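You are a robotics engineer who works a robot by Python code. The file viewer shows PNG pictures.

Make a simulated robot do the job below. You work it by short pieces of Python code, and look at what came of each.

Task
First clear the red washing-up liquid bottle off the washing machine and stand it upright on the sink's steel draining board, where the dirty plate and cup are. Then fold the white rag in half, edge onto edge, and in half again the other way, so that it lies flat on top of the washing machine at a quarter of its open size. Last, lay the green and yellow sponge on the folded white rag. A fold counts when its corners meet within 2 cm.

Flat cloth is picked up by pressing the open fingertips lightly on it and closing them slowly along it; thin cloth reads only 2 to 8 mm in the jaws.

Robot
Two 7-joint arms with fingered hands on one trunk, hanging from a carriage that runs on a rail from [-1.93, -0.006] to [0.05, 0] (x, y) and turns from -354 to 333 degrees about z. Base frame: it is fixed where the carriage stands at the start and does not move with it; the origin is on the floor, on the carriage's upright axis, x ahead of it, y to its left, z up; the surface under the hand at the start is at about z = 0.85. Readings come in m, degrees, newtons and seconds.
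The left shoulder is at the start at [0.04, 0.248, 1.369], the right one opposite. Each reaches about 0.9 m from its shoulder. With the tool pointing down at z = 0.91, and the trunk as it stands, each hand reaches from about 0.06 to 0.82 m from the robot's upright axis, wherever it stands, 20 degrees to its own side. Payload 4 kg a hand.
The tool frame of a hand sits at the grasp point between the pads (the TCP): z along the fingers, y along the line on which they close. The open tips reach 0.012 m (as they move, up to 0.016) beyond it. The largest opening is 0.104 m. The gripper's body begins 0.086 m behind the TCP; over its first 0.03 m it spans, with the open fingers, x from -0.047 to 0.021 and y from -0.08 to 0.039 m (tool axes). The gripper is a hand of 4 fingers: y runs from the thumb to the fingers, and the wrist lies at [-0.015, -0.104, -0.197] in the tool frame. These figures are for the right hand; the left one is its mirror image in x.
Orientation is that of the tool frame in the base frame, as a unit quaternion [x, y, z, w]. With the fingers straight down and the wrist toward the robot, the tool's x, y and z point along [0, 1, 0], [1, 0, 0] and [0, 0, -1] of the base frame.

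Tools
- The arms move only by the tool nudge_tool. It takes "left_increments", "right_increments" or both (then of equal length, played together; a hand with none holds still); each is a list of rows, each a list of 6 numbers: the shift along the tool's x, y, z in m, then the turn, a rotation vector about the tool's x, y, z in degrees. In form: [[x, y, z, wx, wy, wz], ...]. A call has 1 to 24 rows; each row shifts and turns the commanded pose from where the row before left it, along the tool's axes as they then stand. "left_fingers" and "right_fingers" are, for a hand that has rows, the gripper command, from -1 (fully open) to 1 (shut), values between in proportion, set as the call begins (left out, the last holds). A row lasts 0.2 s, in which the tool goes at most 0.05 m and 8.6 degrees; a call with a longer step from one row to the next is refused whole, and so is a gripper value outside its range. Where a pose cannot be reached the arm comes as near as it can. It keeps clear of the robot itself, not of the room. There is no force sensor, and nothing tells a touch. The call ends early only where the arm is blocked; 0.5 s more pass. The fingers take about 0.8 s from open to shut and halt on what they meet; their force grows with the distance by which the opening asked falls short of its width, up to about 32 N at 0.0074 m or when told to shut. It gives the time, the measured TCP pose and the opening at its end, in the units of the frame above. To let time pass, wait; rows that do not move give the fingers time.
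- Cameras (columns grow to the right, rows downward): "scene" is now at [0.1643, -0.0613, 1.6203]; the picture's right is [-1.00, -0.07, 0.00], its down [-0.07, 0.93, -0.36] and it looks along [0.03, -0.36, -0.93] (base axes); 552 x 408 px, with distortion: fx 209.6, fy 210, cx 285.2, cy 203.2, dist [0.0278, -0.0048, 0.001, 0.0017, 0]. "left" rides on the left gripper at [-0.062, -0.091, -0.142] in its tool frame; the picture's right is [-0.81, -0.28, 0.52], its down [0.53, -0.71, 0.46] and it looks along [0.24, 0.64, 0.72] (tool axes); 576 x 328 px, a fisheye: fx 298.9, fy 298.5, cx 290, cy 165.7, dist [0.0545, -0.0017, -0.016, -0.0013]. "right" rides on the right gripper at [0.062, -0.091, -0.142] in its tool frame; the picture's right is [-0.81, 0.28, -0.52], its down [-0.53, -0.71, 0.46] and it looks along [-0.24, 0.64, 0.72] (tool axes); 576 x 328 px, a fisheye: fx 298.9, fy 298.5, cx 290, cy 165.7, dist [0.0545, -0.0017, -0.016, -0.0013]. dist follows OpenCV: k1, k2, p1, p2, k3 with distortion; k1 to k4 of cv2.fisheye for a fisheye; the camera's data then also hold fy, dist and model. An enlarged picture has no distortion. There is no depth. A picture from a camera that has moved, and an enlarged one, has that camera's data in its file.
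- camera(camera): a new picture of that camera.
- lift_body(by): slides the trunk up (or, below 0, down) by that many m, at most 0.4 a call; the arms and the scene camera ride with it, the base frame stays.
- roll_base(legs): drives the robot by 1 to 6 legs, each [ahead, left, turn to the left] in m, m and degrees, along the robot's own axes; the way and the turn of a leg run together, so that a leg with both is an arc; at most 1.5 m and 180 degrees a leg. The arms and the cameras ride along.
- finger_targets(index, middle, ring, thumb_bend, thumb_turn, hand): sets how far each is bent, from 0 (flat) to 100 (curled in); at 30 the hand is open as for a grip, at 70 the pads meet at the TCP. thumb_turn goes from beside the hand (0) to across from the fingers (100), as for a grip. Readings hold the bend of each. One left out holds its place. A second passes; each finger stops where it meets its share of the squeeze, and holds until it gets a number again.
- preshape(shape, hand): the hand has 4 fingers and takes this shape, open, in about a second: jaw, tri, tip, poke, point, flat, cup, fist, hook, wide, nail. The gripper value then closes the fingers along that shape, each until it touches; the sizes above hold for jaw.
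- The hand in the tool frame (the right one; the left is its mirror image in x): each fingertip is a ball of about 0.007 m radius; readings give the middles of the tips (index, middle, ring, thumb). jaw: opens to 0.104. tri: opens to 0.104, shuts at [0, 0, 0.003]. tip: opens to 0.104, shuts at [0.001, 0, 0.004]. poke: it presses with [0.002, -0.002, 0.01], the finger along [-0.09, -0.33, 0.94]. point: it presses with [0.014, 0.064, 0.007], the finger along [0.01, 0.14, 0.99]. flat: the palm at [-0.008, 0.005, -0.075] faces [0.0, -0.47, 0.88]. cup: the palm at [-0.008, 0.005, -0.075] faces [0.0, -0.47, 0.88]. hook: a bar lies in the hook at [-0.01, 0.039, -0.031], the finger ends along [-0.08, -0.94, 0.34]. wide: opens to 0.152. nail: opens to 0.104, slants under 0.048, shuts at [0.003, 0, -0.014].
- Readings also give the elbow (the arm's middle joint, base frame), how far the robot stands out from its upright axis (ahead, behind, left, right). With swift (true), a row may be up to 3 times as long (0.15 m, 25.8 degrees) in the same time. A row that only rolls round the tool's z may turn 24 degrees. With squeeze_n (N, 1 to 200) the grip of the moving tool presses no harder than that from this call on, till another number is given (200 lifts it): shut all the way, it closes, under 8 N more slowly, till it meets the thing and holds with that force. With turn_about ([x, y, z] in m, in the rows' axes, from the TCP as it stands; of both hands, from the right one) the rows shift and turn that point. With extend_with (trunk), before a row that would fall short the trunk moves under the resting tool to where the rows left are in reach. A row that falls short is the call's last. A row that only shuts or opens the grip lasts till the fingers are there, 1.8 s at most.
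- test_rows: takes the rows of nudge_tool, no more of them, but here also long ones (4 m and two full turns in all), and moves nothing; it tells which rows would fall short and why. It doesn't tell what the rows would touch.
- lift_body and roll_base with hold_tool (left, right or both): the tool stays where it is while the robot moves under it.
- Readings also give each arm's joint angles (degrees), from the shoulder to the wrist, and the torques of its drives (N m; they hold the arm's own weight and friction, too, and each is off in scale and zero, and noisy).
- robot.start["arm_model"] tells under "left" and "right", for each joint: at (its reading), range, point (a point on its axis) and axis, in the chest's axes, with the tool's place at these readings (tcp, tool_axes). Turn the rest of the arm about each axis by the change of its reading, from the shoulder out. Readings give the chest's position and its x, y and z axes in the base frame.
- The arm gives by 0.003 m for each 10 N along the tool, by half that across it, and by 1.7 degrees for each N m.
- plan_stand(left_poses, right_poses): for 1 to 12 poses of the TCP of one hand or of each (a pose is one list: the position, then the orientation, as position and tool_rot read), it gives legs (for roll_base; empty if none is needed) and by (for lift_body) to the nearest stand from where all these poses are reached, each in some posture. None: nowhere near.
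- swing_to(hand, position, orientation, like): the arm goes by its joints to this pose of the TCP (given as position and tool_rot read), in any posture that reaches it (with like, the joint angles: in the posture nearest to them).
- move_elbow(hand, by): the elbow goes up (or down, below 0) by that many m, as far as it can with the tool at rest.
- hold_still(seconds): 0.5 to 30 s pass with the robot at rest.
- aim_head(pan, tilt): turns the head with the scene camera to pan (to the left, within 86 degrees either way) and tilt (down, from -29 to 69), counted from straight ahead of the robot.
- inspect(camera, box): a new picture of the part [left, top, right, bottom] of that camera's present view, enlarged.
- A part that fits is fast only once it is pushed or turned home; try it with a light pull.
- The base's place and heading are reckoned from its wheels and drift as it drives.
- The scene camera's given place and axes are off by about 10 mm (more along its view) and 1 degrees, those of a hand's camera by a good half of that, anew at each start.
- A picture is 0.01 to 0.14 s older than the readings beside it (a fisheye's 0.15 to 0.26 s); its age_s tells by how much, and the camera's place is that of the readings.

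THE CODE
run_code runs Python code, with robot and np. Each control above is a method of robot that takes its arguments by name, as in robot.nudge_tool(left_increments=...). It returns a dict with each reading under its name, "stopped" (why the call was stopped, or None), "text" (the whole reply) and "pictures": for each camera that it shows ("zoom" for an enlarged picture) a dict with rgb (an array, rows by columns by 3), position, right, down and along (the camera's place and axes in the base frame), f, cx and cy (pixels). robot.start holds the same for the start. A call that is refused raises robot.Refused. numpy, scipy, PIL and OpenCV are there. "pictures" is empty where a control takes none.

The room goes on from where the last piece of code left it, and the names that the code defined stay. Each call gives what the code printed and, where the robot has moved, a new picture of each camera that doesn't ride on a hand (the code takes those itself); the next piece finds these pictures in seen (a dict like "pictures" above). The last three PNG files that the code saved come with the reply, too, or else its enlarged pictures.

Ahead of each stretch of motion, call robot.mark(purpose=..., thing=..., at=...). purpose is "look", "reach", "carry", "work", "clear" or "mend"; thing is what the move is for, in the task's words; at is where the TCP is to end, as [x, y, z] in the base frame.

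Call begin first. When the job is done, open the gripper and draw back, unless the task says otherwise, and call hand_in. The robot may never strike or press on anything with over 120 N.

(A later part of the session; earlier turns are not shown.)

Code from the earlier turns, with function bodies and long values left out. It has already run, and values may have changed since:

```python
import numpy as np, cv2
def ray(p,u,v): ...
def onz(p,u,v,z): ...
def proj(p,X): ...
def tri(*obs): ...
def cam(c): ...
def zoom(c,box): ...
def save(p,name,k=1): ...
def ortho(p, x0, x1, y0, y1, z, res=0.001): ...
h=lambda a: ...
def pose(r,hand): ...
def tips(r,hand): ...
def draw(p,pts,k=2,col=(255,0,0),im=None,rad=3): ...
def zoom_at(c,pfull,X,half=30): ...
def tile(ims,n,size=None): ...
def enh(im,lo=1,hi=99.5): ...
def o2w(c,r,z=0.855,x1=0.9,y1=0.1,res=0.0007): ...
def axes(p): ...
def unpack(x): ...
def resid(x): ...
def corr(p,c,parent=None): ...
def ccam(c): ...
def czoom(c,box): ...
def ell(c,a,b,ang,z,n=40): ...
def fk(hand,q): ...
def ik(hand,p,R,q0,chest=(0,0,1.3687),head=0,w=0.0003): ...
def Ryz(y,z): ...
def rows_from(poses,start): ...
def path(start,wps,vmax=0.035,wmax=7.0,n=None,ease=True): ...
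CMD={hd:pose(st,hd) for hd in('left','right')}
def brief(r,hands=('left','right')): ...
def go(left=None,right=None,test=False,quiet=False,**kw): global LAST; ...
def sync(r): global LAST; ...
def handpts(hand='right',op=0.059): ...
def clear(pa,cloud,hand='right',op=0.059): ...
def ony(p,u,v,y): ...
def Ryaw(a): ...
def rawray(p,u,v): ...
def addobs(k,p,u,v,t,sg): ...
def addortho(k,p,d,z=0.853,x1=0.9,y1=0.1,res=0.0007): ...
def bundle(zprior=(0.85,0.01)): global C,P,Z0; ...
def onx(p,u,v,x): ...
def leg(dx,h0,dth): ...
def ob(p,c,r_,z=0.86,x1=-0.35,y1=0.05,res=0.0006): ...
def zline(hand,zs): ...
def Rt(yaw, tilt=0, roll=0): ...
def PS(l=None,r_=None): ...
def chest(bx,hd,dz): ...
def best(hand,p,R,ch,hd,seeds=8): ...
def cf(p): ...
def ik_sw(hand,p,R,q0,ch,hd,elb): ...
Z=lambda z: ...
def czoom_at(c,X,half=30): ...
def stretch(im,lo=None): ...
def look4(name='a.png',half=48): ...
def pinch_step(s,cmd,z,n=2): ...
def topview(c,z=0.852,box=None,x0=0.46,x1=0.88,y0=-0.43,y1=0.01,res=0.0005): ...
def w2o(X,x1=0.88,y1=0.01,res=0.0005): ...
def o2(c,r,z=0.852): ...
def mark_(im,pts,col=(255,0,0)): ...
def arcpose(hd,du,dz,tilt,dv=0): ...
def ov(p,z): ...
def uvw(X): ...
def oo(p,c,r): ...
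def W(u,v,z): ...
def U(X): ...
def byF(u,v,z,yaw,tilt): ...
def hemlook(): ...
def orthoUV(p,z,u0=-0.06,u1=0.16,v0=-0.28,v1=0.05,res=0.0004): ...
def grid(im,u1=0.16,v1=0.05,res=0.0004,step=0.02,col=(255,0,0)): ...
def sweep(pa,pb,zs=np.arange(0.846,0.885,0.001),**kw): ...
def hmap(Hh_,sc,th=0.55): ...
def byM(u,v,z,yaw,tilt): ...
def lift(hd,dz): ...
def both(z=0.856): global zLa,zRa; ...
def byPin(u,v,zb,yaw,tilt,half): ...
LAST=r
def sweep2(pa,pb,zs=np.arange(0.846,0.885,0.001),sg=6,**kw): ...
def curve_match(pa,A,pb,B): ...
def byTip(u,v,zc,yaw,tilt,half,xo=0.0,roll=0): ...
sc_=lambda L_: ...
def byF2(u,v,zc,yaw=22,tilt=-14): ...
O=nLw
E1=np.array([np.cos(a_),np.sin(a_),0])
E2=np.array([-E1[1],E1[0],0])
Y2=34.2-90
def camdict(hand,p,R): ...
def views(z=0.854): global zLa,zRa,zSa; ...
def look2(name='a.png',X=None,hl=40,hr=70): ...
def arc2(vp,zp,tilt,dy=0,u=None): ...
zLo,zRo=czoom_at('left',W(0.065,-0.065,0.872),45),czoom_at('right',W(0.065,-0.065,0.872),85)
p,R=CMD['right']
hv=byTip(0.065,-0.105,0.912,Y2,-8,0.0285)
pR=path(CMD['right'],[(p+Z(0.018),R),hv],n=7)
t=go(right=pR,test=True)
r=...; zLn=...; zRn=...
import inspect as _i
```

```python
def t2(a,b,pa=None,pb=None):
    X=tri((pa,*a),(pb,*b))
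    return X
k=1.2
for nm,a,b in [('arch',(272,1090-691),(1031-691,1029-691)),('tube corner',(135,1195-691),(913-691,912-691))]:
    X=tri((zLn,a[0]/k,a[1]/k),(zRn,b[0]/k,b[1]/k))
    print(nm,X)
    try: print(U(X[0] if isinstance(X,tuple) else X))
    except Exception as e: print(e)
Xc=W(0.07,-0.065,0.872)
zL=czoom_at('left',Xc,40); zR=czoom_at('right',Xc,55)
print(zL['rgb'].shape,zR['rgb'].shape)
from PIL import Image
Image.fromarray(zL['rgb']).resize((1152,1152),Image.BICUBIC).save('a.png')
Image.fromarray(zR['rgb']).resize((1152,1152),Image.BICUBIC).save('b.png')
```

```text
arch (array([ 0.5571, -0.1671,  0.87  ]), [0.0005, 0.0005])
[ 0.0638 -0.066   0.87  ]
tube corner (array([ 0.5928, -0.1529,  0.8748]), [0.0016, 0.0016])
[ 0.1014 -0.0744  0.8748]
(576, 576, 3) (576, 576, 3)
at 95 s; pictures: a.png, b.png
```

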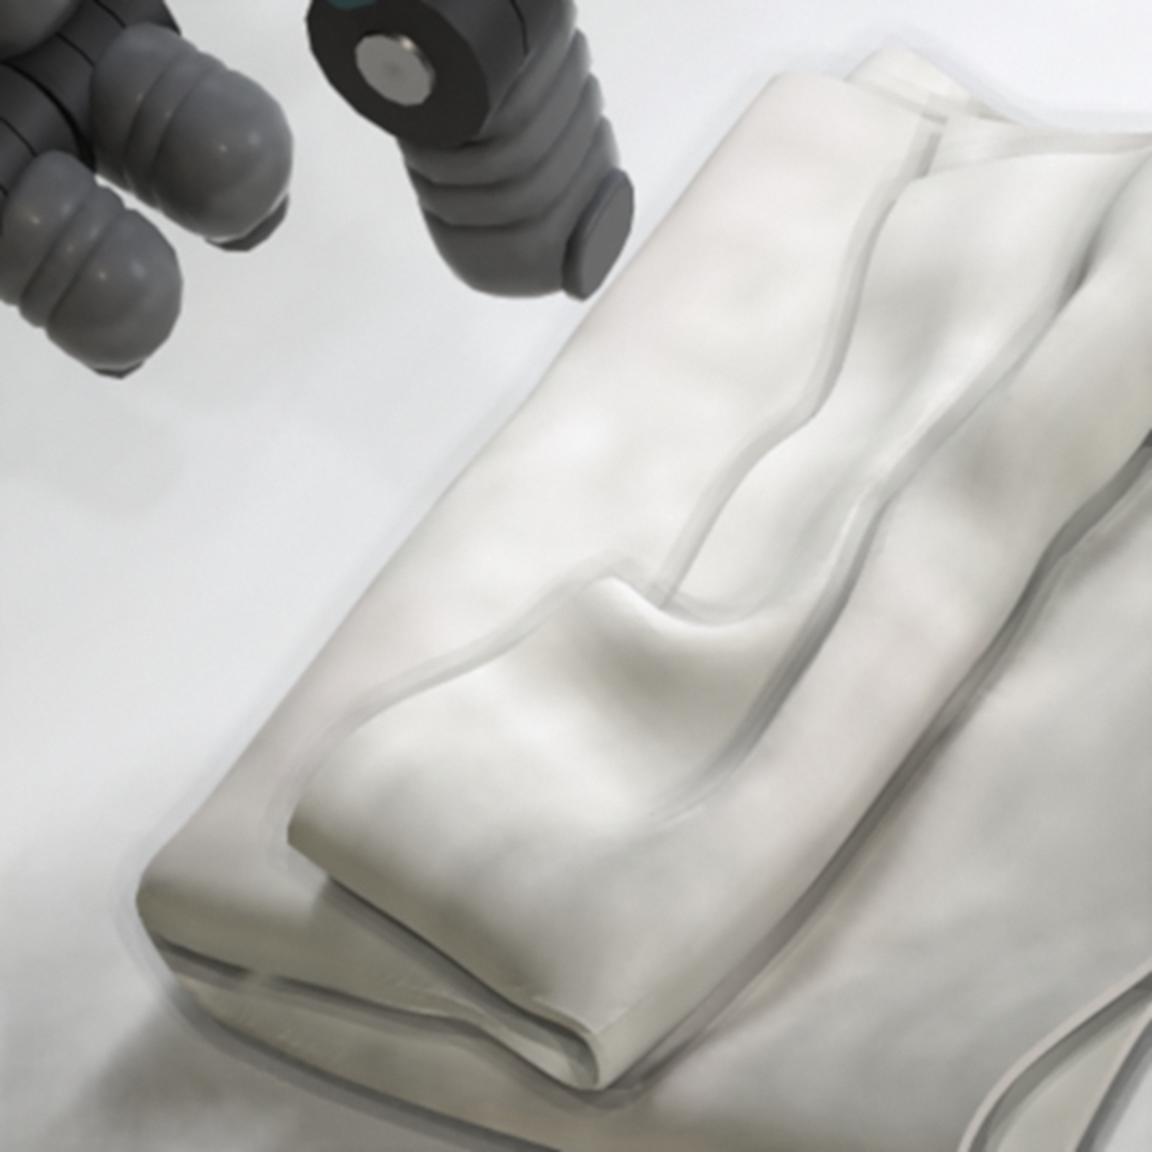

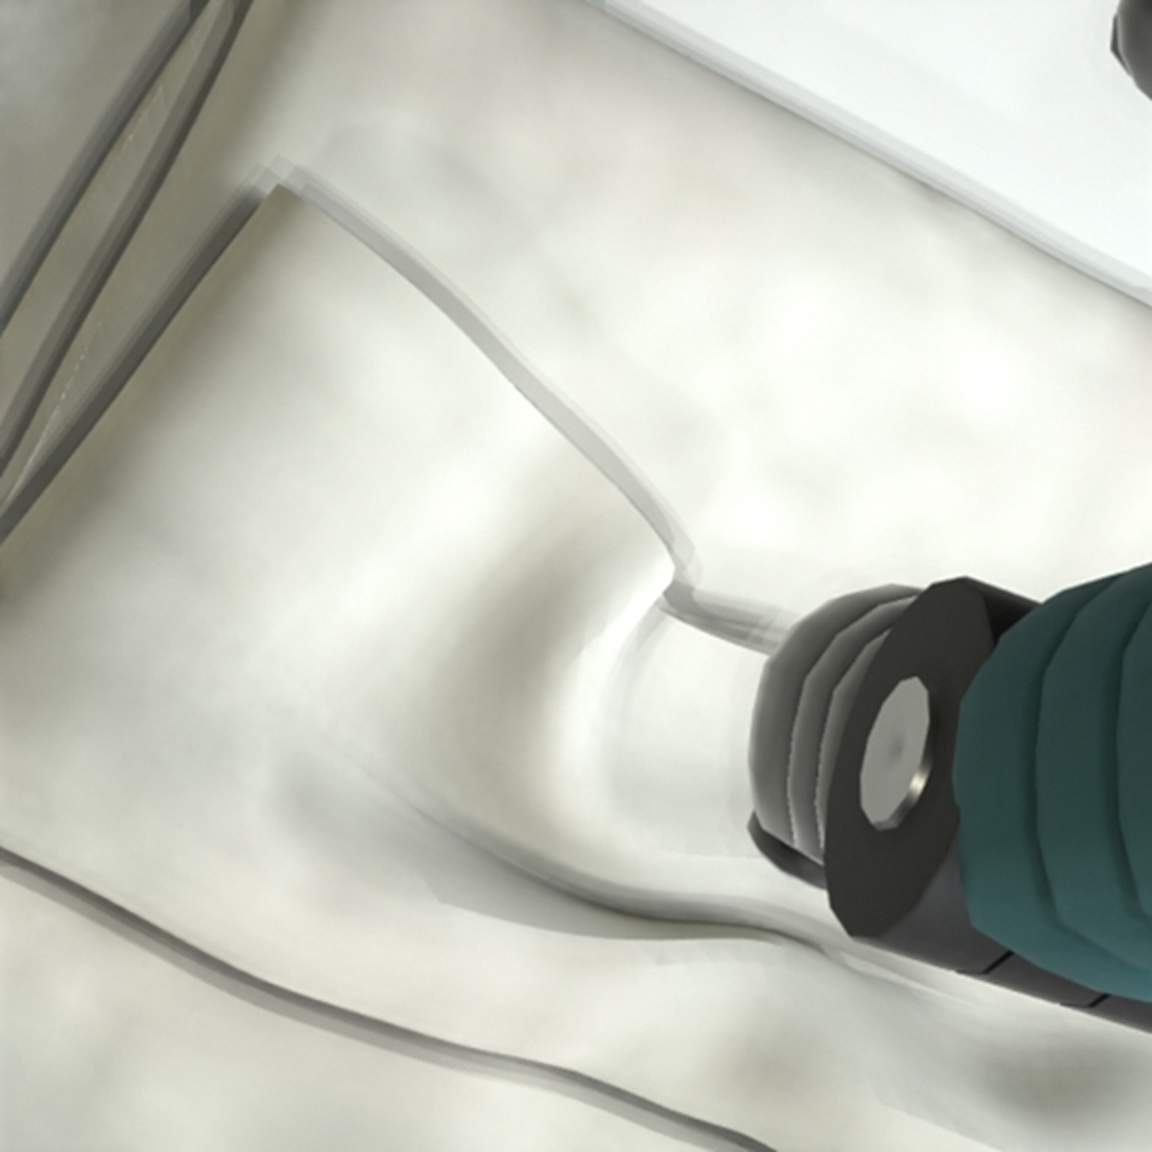

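```python
import inspect as _i
for nm,a,b in [('tube corner',(289,842),(280,186)),('arch',(607,578),(675,575))]:
    X=tri((zL,a[0]/2,a[1]/2),(zR,b[0]/2,b[1]/2)); print(nm,U(X[0]),X[1])
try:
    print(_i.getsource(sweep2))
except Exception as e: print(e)
Xc=W(0.06,-0.07,0.868)
zL2=czoom_at('left',Xc,60); zR2=czoom_at('right',Xc,85)
res=sweep2(zL2,zR2,u0=-0.02,u1=0.13,v0=-0.13,v1=0.02,res=0.0003)
print([getattr(r,'shape',r) for r in res])
Hh,sc=res[0],res[1]
import cv2
im=hmap(Hh,sc)
print(type(im), getattr(im,'shape',None))
for u in np.arange(0.11,-0.011,-0.01):
    row=[]
    for v in np.arange(0.0,-0.111,-0.01):
        i=int((0.13-u)/0.0003); j=int((0.02-v)/0.0003)
        row.append('%3d%s'%(round((Hh[i,j]-0.85)*1000),'*' if sc[i,j]>0.7 else ('+' if sc[i,j]>0.5 else ' ')))
    print('%5.0f'%(u*1000),' '.join(row))
a=orthoUV(zL2,0.866,u0=-0.02,u1=0.13,v0=-0.13,v1=0.02,res=0.0003); b=orthoUV(zR2,0.866,u0=-0.02,u1=0.13,v0=-0.13,v1=0.02,res=0.0003)
out=np.hstack([grid(stretch(a),0.13,0.02,0.0003),grid(stretch(b),0.13,0.02,0.0003),np.asarray(im)])
Image.fromarray(out).save('a.png')
```

```text
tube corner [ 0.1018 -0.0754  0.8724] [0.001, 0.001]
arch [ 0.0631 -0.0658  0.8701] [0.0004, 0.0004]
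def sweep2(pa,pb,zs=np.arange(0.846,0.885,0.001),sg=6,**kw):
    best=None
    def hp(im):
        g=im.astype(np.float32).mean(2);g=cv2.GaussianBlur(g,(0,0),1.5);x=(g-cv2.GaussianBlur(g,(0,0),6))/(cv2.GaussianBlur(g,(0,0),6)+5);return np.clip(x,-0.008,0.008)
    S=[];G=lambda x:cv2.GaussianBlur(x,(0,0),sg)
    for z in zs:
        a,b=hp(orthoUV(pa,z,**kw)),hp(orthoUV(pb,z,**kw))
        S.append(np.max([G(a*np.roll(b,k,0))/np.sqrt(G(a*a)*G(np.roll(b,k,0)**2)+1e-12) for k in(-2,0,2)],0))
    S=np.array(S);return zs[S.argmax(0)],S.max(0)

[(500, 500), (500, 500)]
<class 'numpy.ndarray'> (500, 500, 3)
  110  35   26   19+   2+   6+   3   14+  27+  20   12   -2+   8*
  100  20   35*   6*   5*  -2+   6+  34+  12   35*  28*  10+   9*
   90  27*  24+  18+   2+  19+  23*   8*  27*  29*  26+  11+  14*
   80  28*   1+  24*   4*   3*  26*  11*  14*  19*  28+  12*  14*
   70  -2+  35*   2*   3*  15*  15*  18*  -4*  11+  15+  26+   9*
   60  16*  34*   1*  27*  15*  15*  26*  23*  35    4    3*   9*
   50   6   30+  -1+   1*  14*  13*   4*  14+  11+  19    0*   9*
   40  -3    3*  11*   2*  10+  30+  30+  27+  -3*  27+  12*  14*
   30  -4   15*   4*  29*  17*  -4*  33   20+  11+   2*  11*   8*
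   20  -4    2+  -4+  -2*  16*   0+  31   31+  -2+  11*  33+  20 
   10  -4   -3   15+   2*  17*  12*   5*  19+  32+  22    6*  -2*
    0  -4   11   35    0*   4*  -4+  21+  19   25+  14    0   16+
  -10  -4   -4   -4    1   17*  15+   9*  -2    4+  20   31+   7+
at 95 s; pictures: a.png
```

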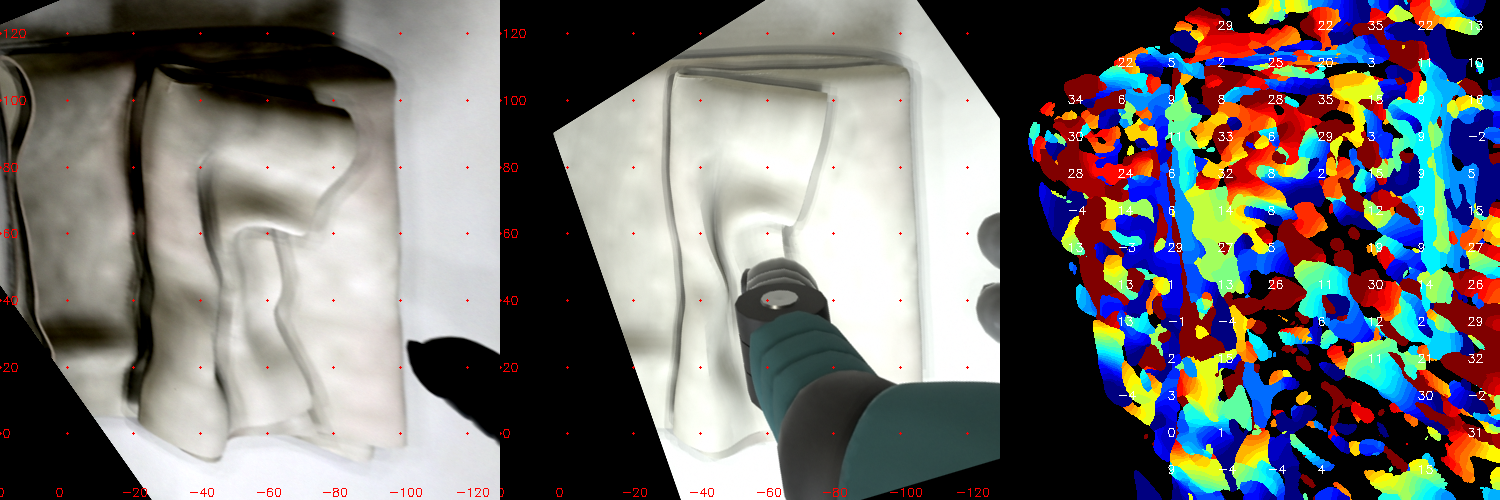

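```python
h=0.0285
wps=[byTip(0.074,-0.095,0.885,Y2,-8,h),byTip(0.076,-0.088,0.872,Y2,-8,h),byTip(0.076,-0.078,0.8705,Y2,-8,h)]
P=path(CMD['right'],wps,vmax=0.012)
print(len(P))
full=P+[byTip(0.074,-0.066,0.871,Y2,-8,h),byTip(0.068,-0.053,0.877,Y2,-8,h),byTip(0.062,-0.04,0.884,Y2,-8,h),byTip(0.057,-0.025,0.885,Y2,-8,h),byTip(0.055,-0.008,0.88,Y2,-8,h),byTip(0.055,0.01,0.88,Y2,-8,h)]
go(right=full,test=True)
```

```text
6
every row is in reach
right fingertips at the last pose, as now bent (base frame): [[0.512, -0.104, 0.879], [0.499, -0.113, 0.879], [0.47, -0.101, 0.942], [0.474, -0.062, 0.888]]
at 95 s; pictures: scene
```

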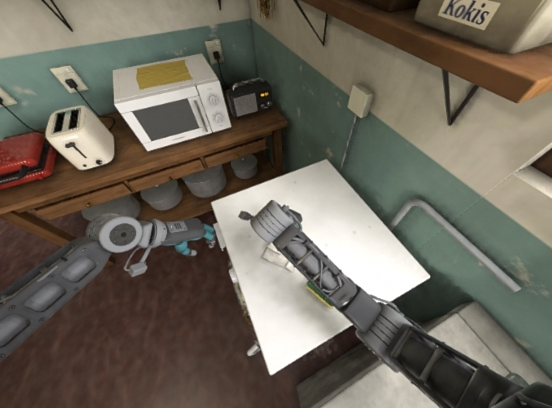

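```python
robot.mark(purpose='mend',thing='white rag',at=[float(x) for x in P[-1][0]])
r=go(right=P+[P[-1]])
print(tips(LAST,'right'))
def look3(X=None,hl=45,hr=75):
    global zL,zR
    X=W(0.065,-0.06,0.87) if X is None else X
    zL=czoom_at('left',X,hl); zR=czoom_at('right',X,hr)
    Image.fromarray(np.hstack([cv2.resize(zL['rgb'],(800,800),interpolation=cv2.INTER_CUBIC),cv2.resize(zR['rgb'],(800,800),interpolation=cv2.INTER_CUBIC)])).save('a.png')
    print('tips',[np.round(U(t),4) for t in tips(LAST,'right')])
look3()
```

```text
t 96.7 stopped None base [0.0483, 0.0002, -4.4] chest [0.0434, 0.0002, 1.27]
right [ 0.558  -0.1477  0.877 ] err [-0.0003 -0.0005 -0.0014] 0.35 w 0.0398 q [20.3, -0.2, -29.4, 96.1, -19.8, -107.2, 72.6] elbow [0.2017, -0.2452, 0.9741]
[[ 0.5796 -0.1655  0.8688]
 [ 0.5676 -0.1748  0.8692]
 [ 0.5378 -0.1625  0.9325]
 [ 0.5413 -0.1235  0.8778]]
tips [array([ 0.0833, -0.0774,  0.8688]), array([ 0.0682, -0.0783,  0.8692]), array([ 0.0505, -0.0514,  0.9325]), array([ 0.0753, -0.0211,  0.8778])]
at 97 s; pictures: scene, a.png
```

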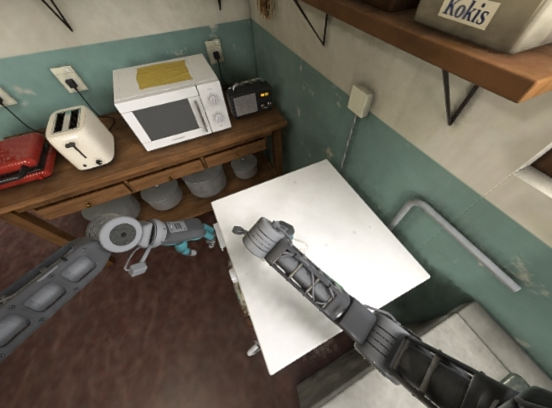

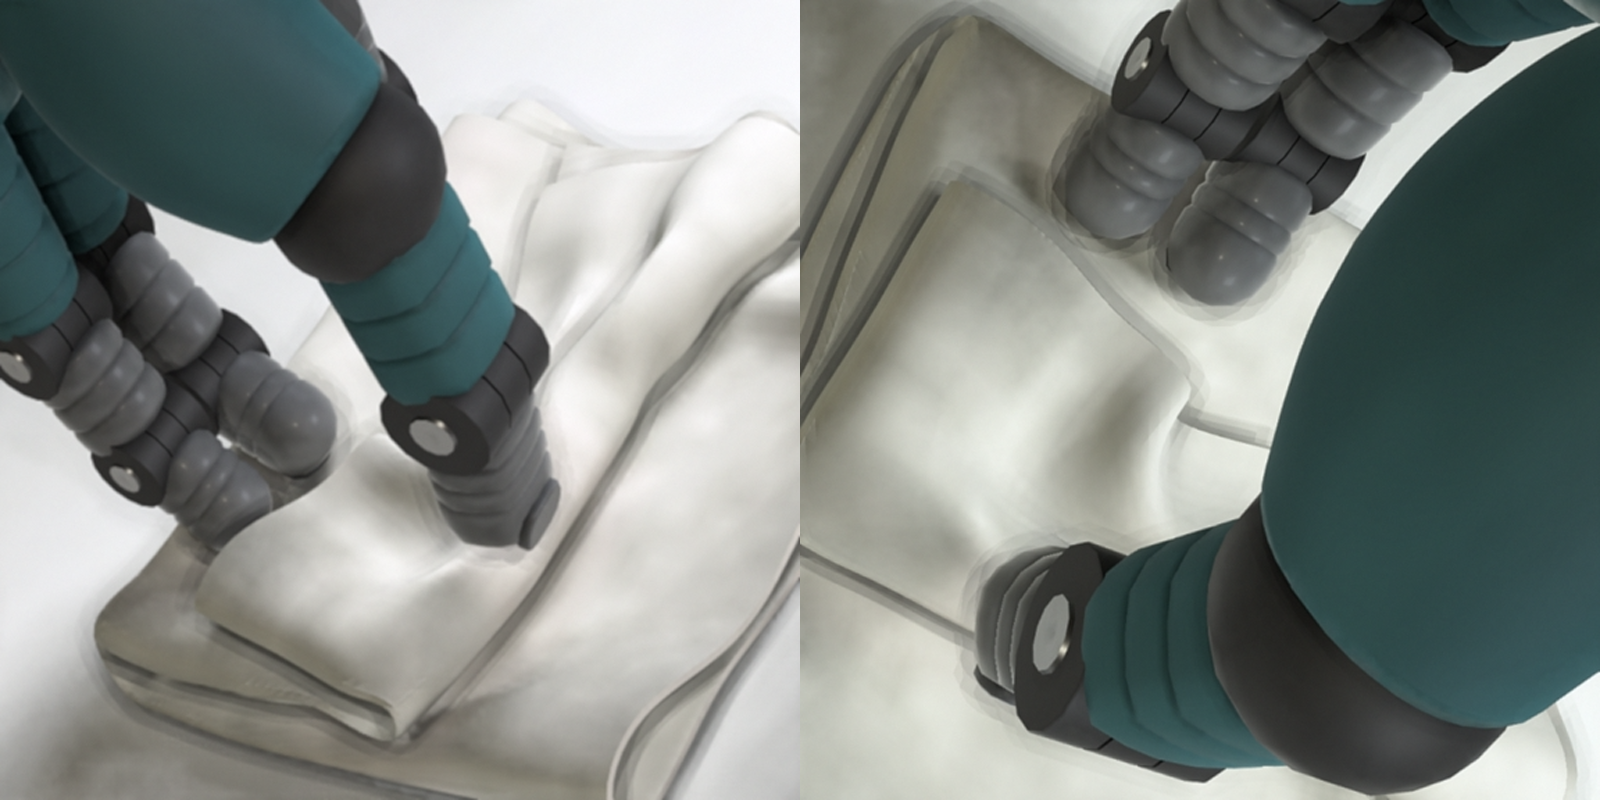

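```python
P=[byTip(0.076,-0.075,0.868,Y2,-8,h),byTip(0.076,-0.070,0.867,Y2,-8,h),byTip(0.076,-0.065,0.867,Y2,-8,h),byTip(0.075,-0.061,0.868,Y2,-8,h)]
r=go(right=P+[P[-1]])
look3()
```

```text
t 97.8 stopped None base [0.0483, 0.0002, -4.5] chest [0.0433, 0.0001, 1.27]
right [ 0.5453 -0.134   0.8734] err [-0.0027 -0.0003 -0.0025] 0.35 w 0.0398 q [18.9, -1.1, -30.8, 97.2, -21.0, -108.0, 73.7] elbow [0.1956, -0.2374, 0.9707]
tips [array([ 0.0805, -0.059 ,  0.8652]), array([ 0.0654, -0.0599,  0.8656]), array([ 0.0477, -0.0329,  0.9289]), array([ 0.0725, -0.0027,  0.8742])]
at 98 s; pictures: scene, a.png
```

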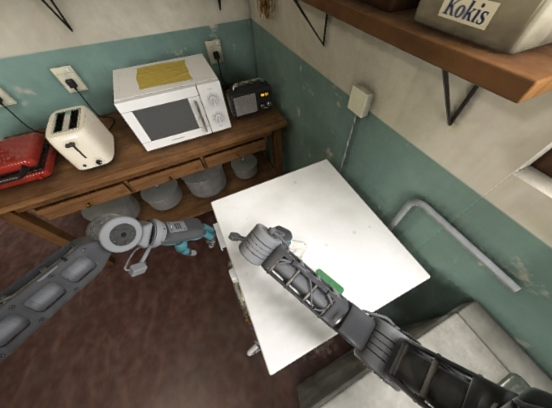

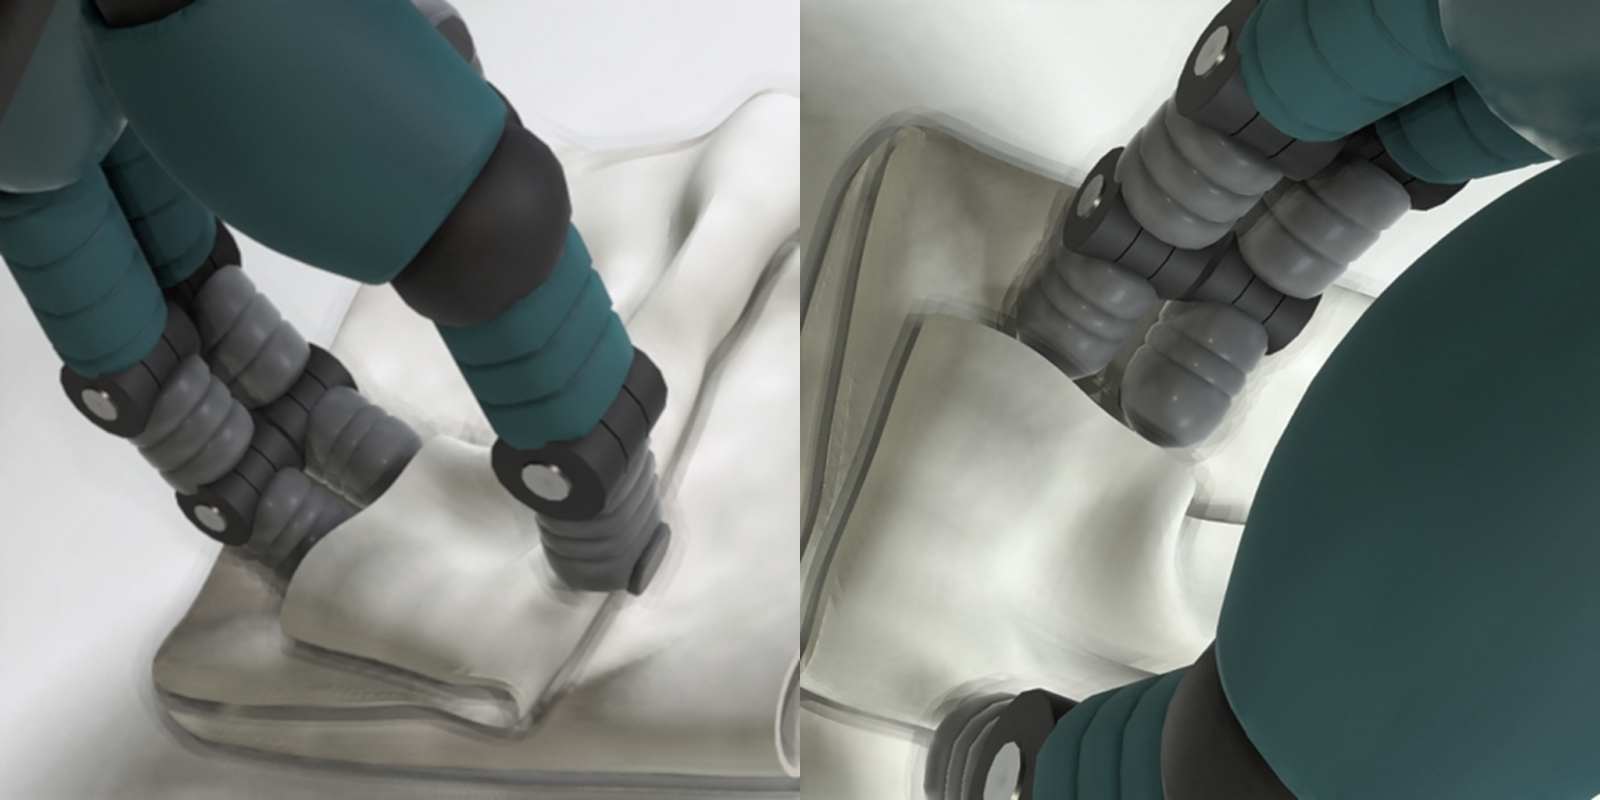

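```python
views()
```

```text
right tips [array([ 0.0805, -0.059 ,  0.8652]), array([ 0.0654, -0.0599,  0.8656]), array([ 0.0725, -0.0027,  0.8742])] cams [0.2238 0.2026 1.0961] [0.1371 0.0344 1.0214]
at 98 s; pictures: b.png, a.png, c.png
```

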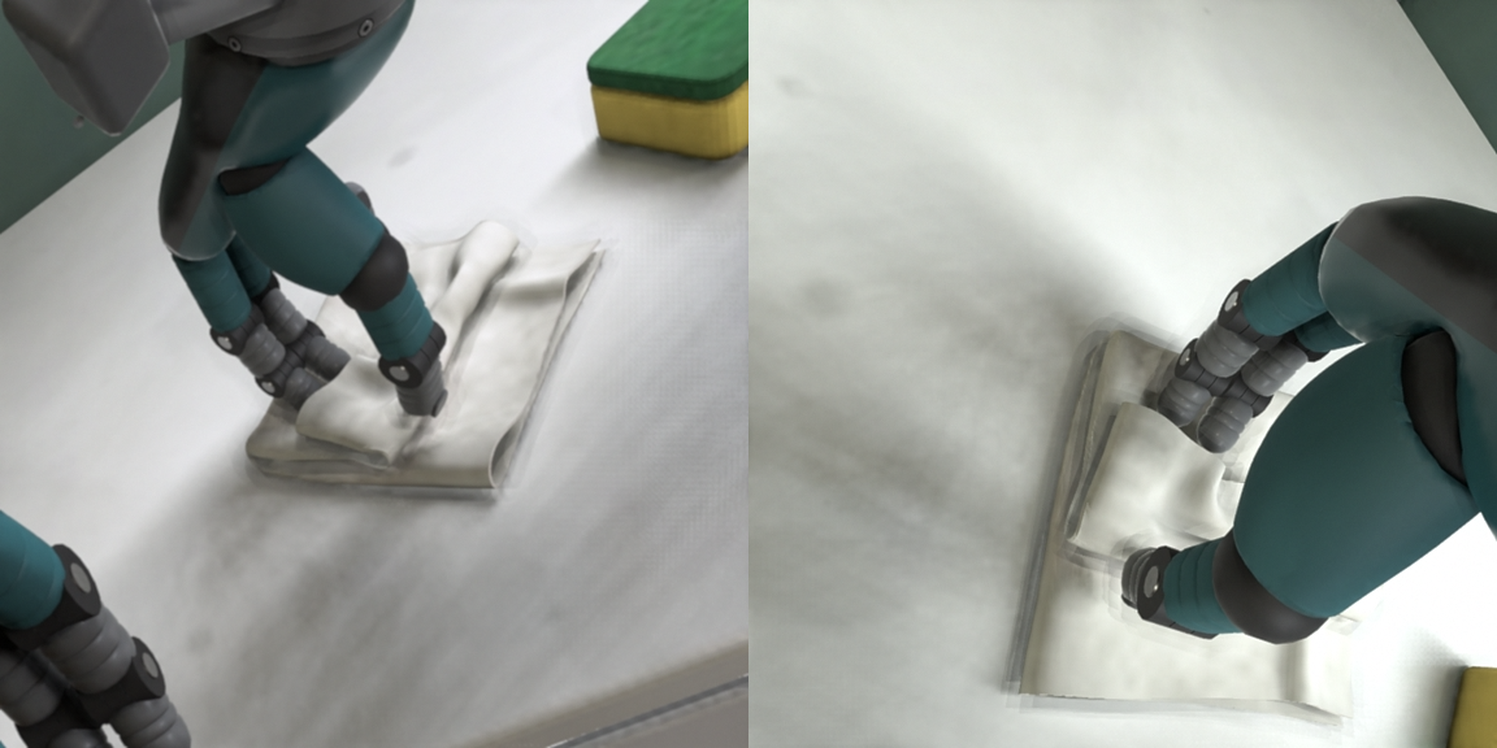

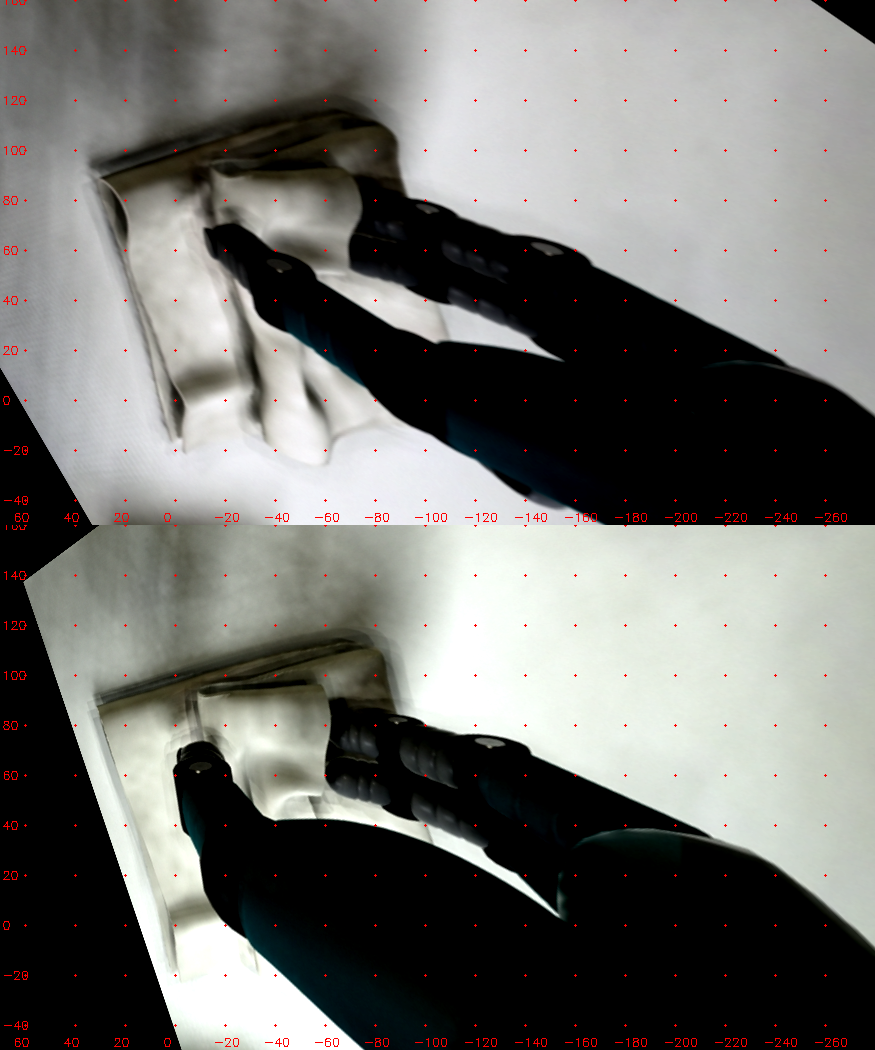

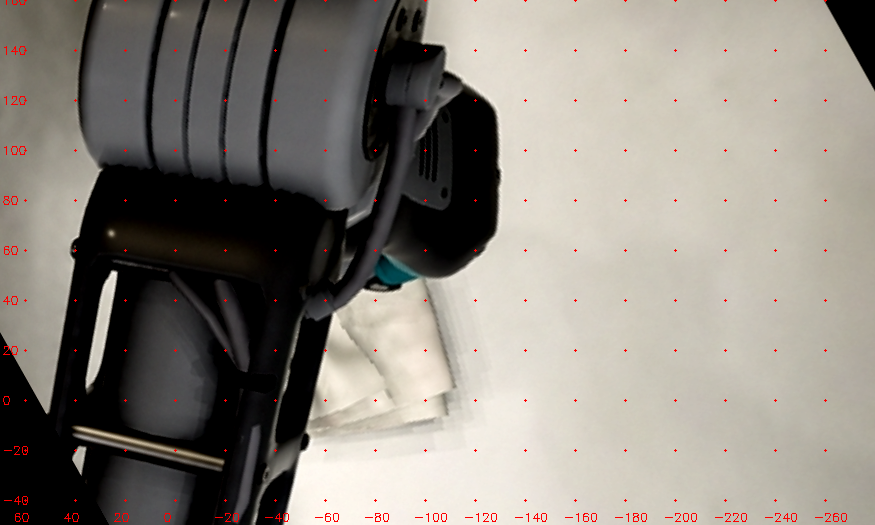

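```python
look3(W(0.075,-0.04,0.87),26,45)
T=tips(LAST,'right')
for p in (zL,zR):
    print([np.round(np.array(proj(p,t))*800/576) for t in T])
```

```text
tips [array([ 0.0805, -0.059 ,  0.8652]), array([ 0.0654, -0.0599,  0.8656]), array([ 0.0477, -0.0329,  0.9289]), array([ 0.0725, -0.0027,  0.8742])]
[array([[265., 454.]]), array([[338., 353.]]), array([[ 401., -210.]]), array([[658., 444.]])]
[array([[396., 155.]]), array([[564., 246.]]), array([[1347.,  523.]]), array([[268., 931.]])]
at 98 s; pictures: a.png
```

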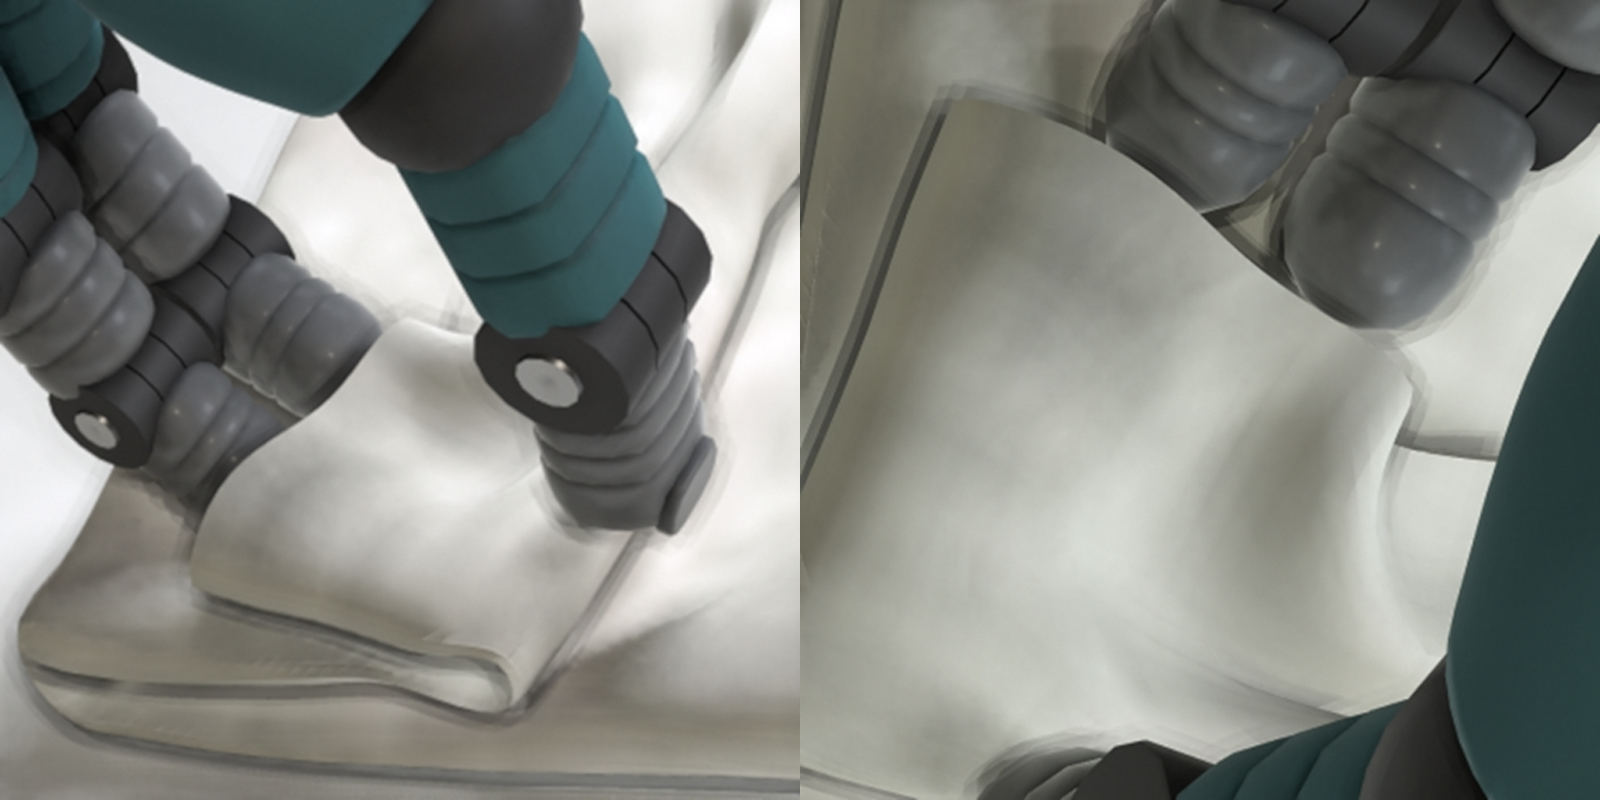

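```python
p0,R0=CMD['right']
P=[(p0+np.array([0,0,0.001])-0.004*E2,R0),(p0+np.array([0,0,0.001])-0.008*E2,R0),(p0+np.array([0,0,0.001])-0.008*E2,R0)]
r=go(right=P,right_fingers=0.6,squeeze_n=7)
look3(W(0.075,-0.04,0.87),32,55)
```

```text
t 98.9 stopped None base [0.0483, 0.0002, -4.4] chest [0.0434, 0.0001, 1.27]
right [ 0.5509 -0.1408  0.8756] err [-0.0016 -0.0004 -0.0013] 0.45 w 0.0215 q [19.5, -0.7, -30.1, 96.6, -20.5, -107.5, 73.1] elbow [0.1954, -0.2398, 0.9727]
tips [array([ 0.0815, -0.0531,  0.8712]), array([ 0.0658, -0.055 ,  0.8702]), array([ 0.0481, -0.0421,  0.9328]), array([ 0.0745, -0.0253,  0.8759])]
at 99 s; pictures: scene, a.png
```

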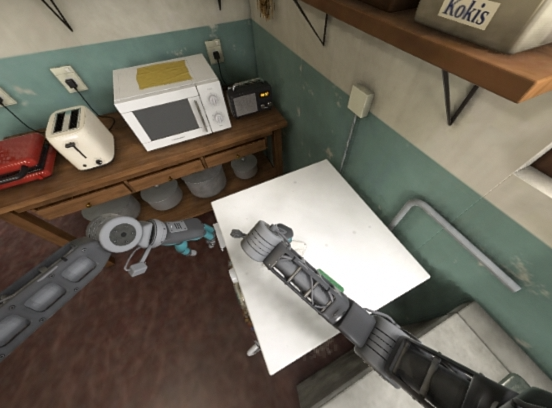

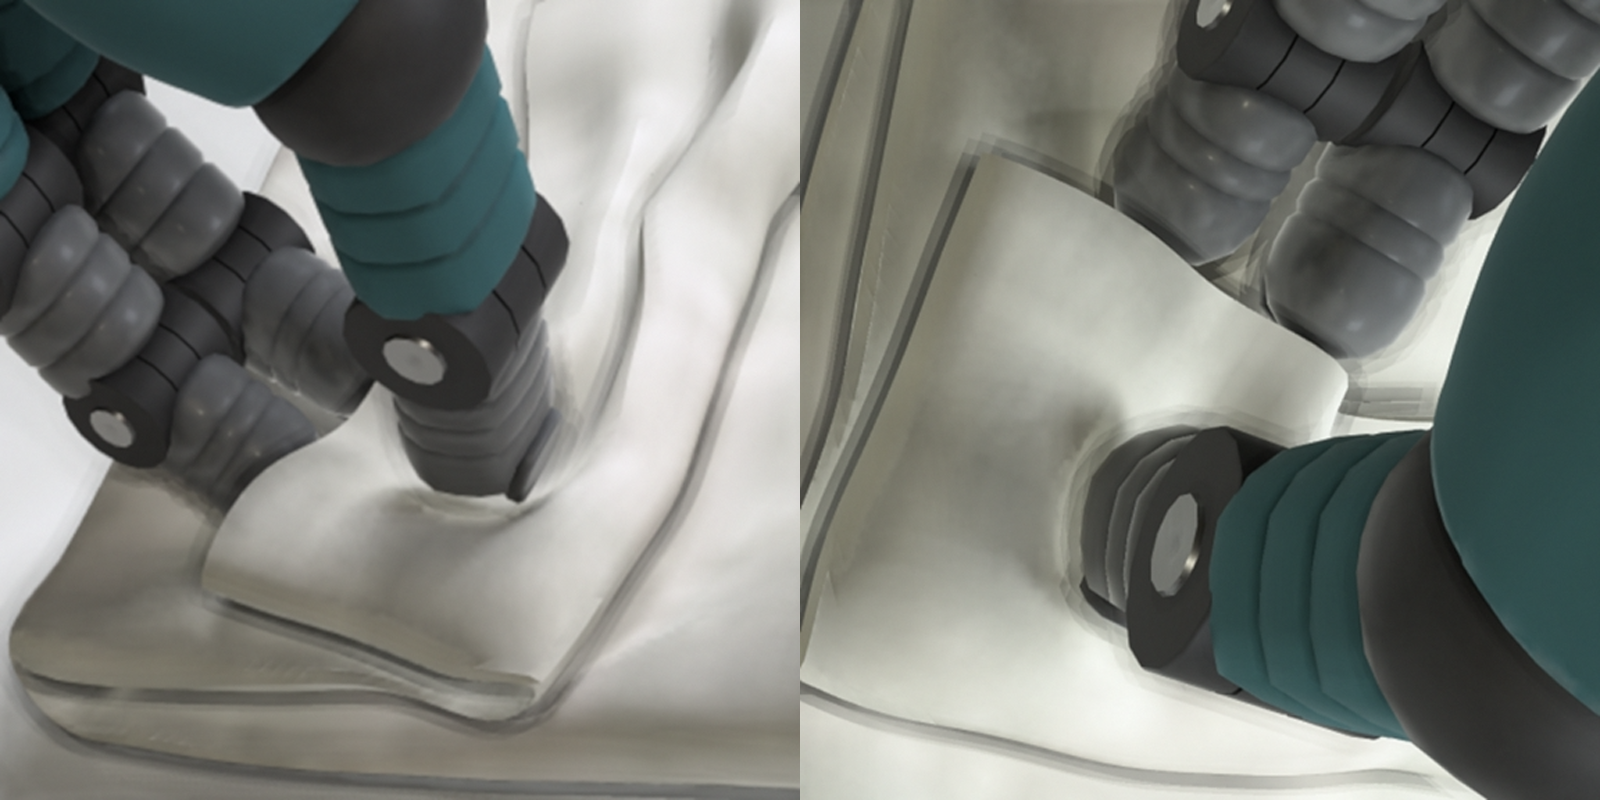

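```python
p0,R0=CMD['right']
P=[(p0+np.array([0,0,-0.004])-0.002*E2,R0)]*4
r=go(right=P,right_fingers=1.0,squeeze_n=8)
look3(W(0.075,-0.04,0.87),32,55)
```

```text
t 100.6 stopped None base [0.0483, 0.0002, -4.4] chest [0.0434, 0.0001, 1.27]
right [ 0.5514 -0.1423  0.8716] err [-0.0022 -0.0003 -0.0013] 0.36 w 0.0 q [19.2, -0.6, -30.0, 96.3, -20.4, -106.9, 73.2] elbow [0.1993, -0.2423, 0.9741]
tips [array([ 0.0821, -0.0428,  0.8682]), array([ 0.0658, -0.0438,  0.8658]), array([ 0.0472, -0.0432,  0.9264]), array([ 0.0727, -0.0345,  0.8677])]
at 101 s; pictures: scene, a.png
```

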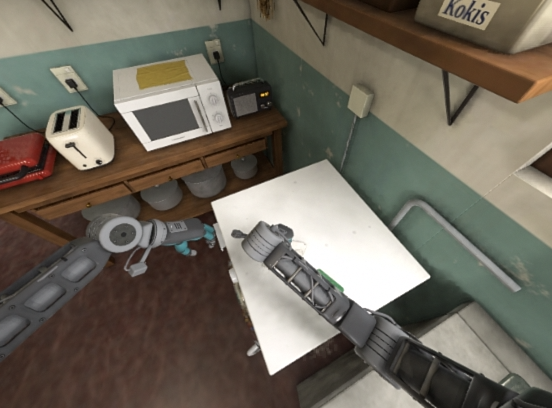

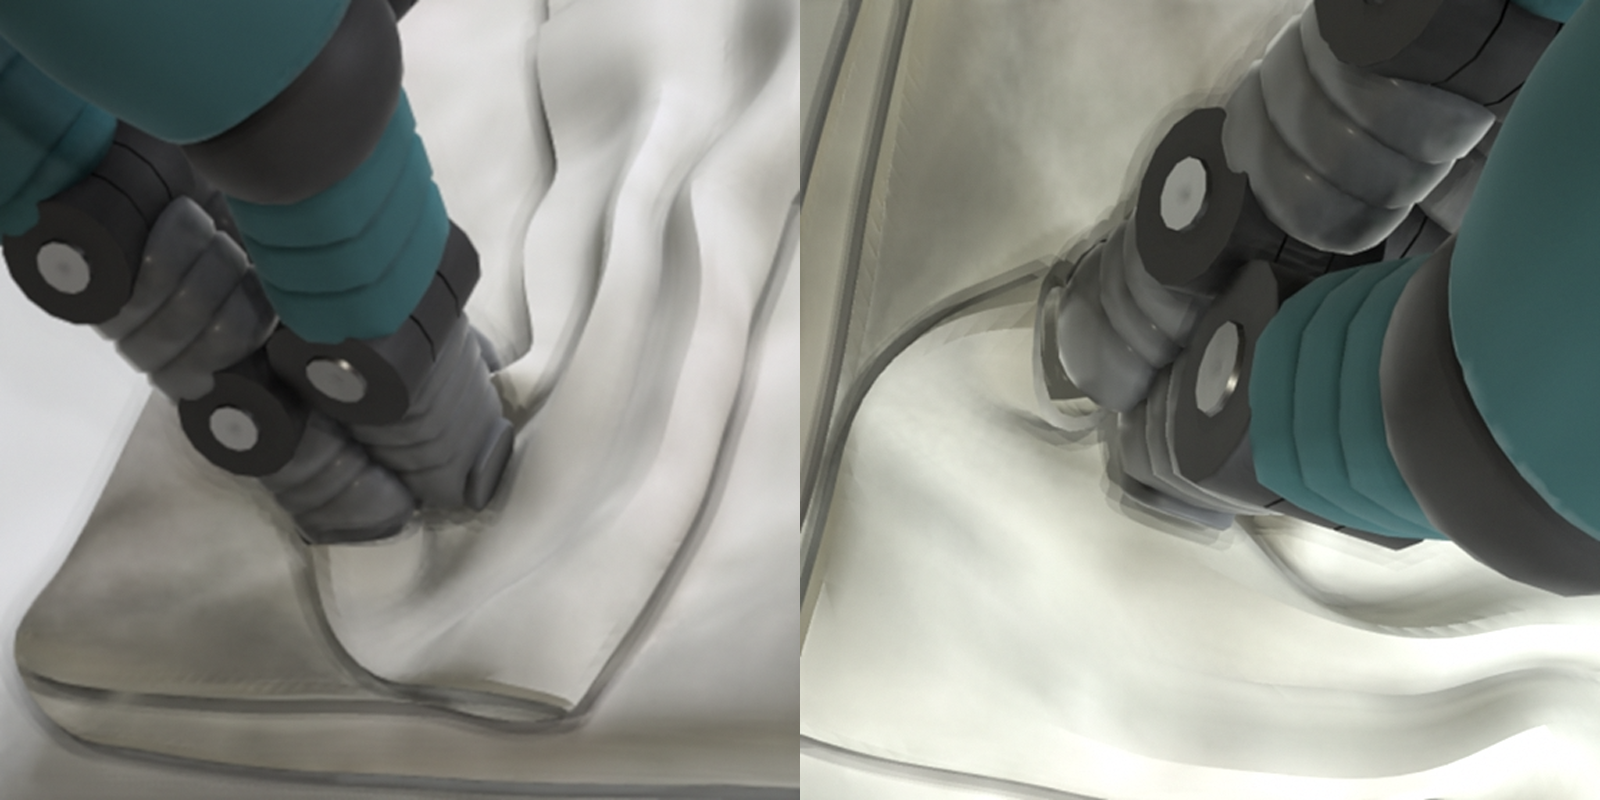

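```python
look3(W(0.08,-0.04,0.865),18,32)
import shutil; shutil.copy('a.png','d.png')
Xc=W(0.05,-0.04,0.865)
zl=czoom_at('left',Xc,62); zr=czoom_at('right',Xc,110)
Image.fromarray(np.hstack([cv2.resize(zl['rgb'],(800,800),interpolation=cv2.INTER_CUBIC),cv2.resize(zr['rgb'],(800,800),interpolation=cv2.INTER_CUBIC)])).save('b.png')
```

```text
tips [array([ 0.0821, -0.0428,  0.8682]), array([ 0.0658, -0.0438,  0.8658]), array([ 0.0472, -0.0432,  0.9264]), array([ 0.0727, -0.0345,  0.8677])]
at 101 s; pictures: a.png, d.png, b.png
```

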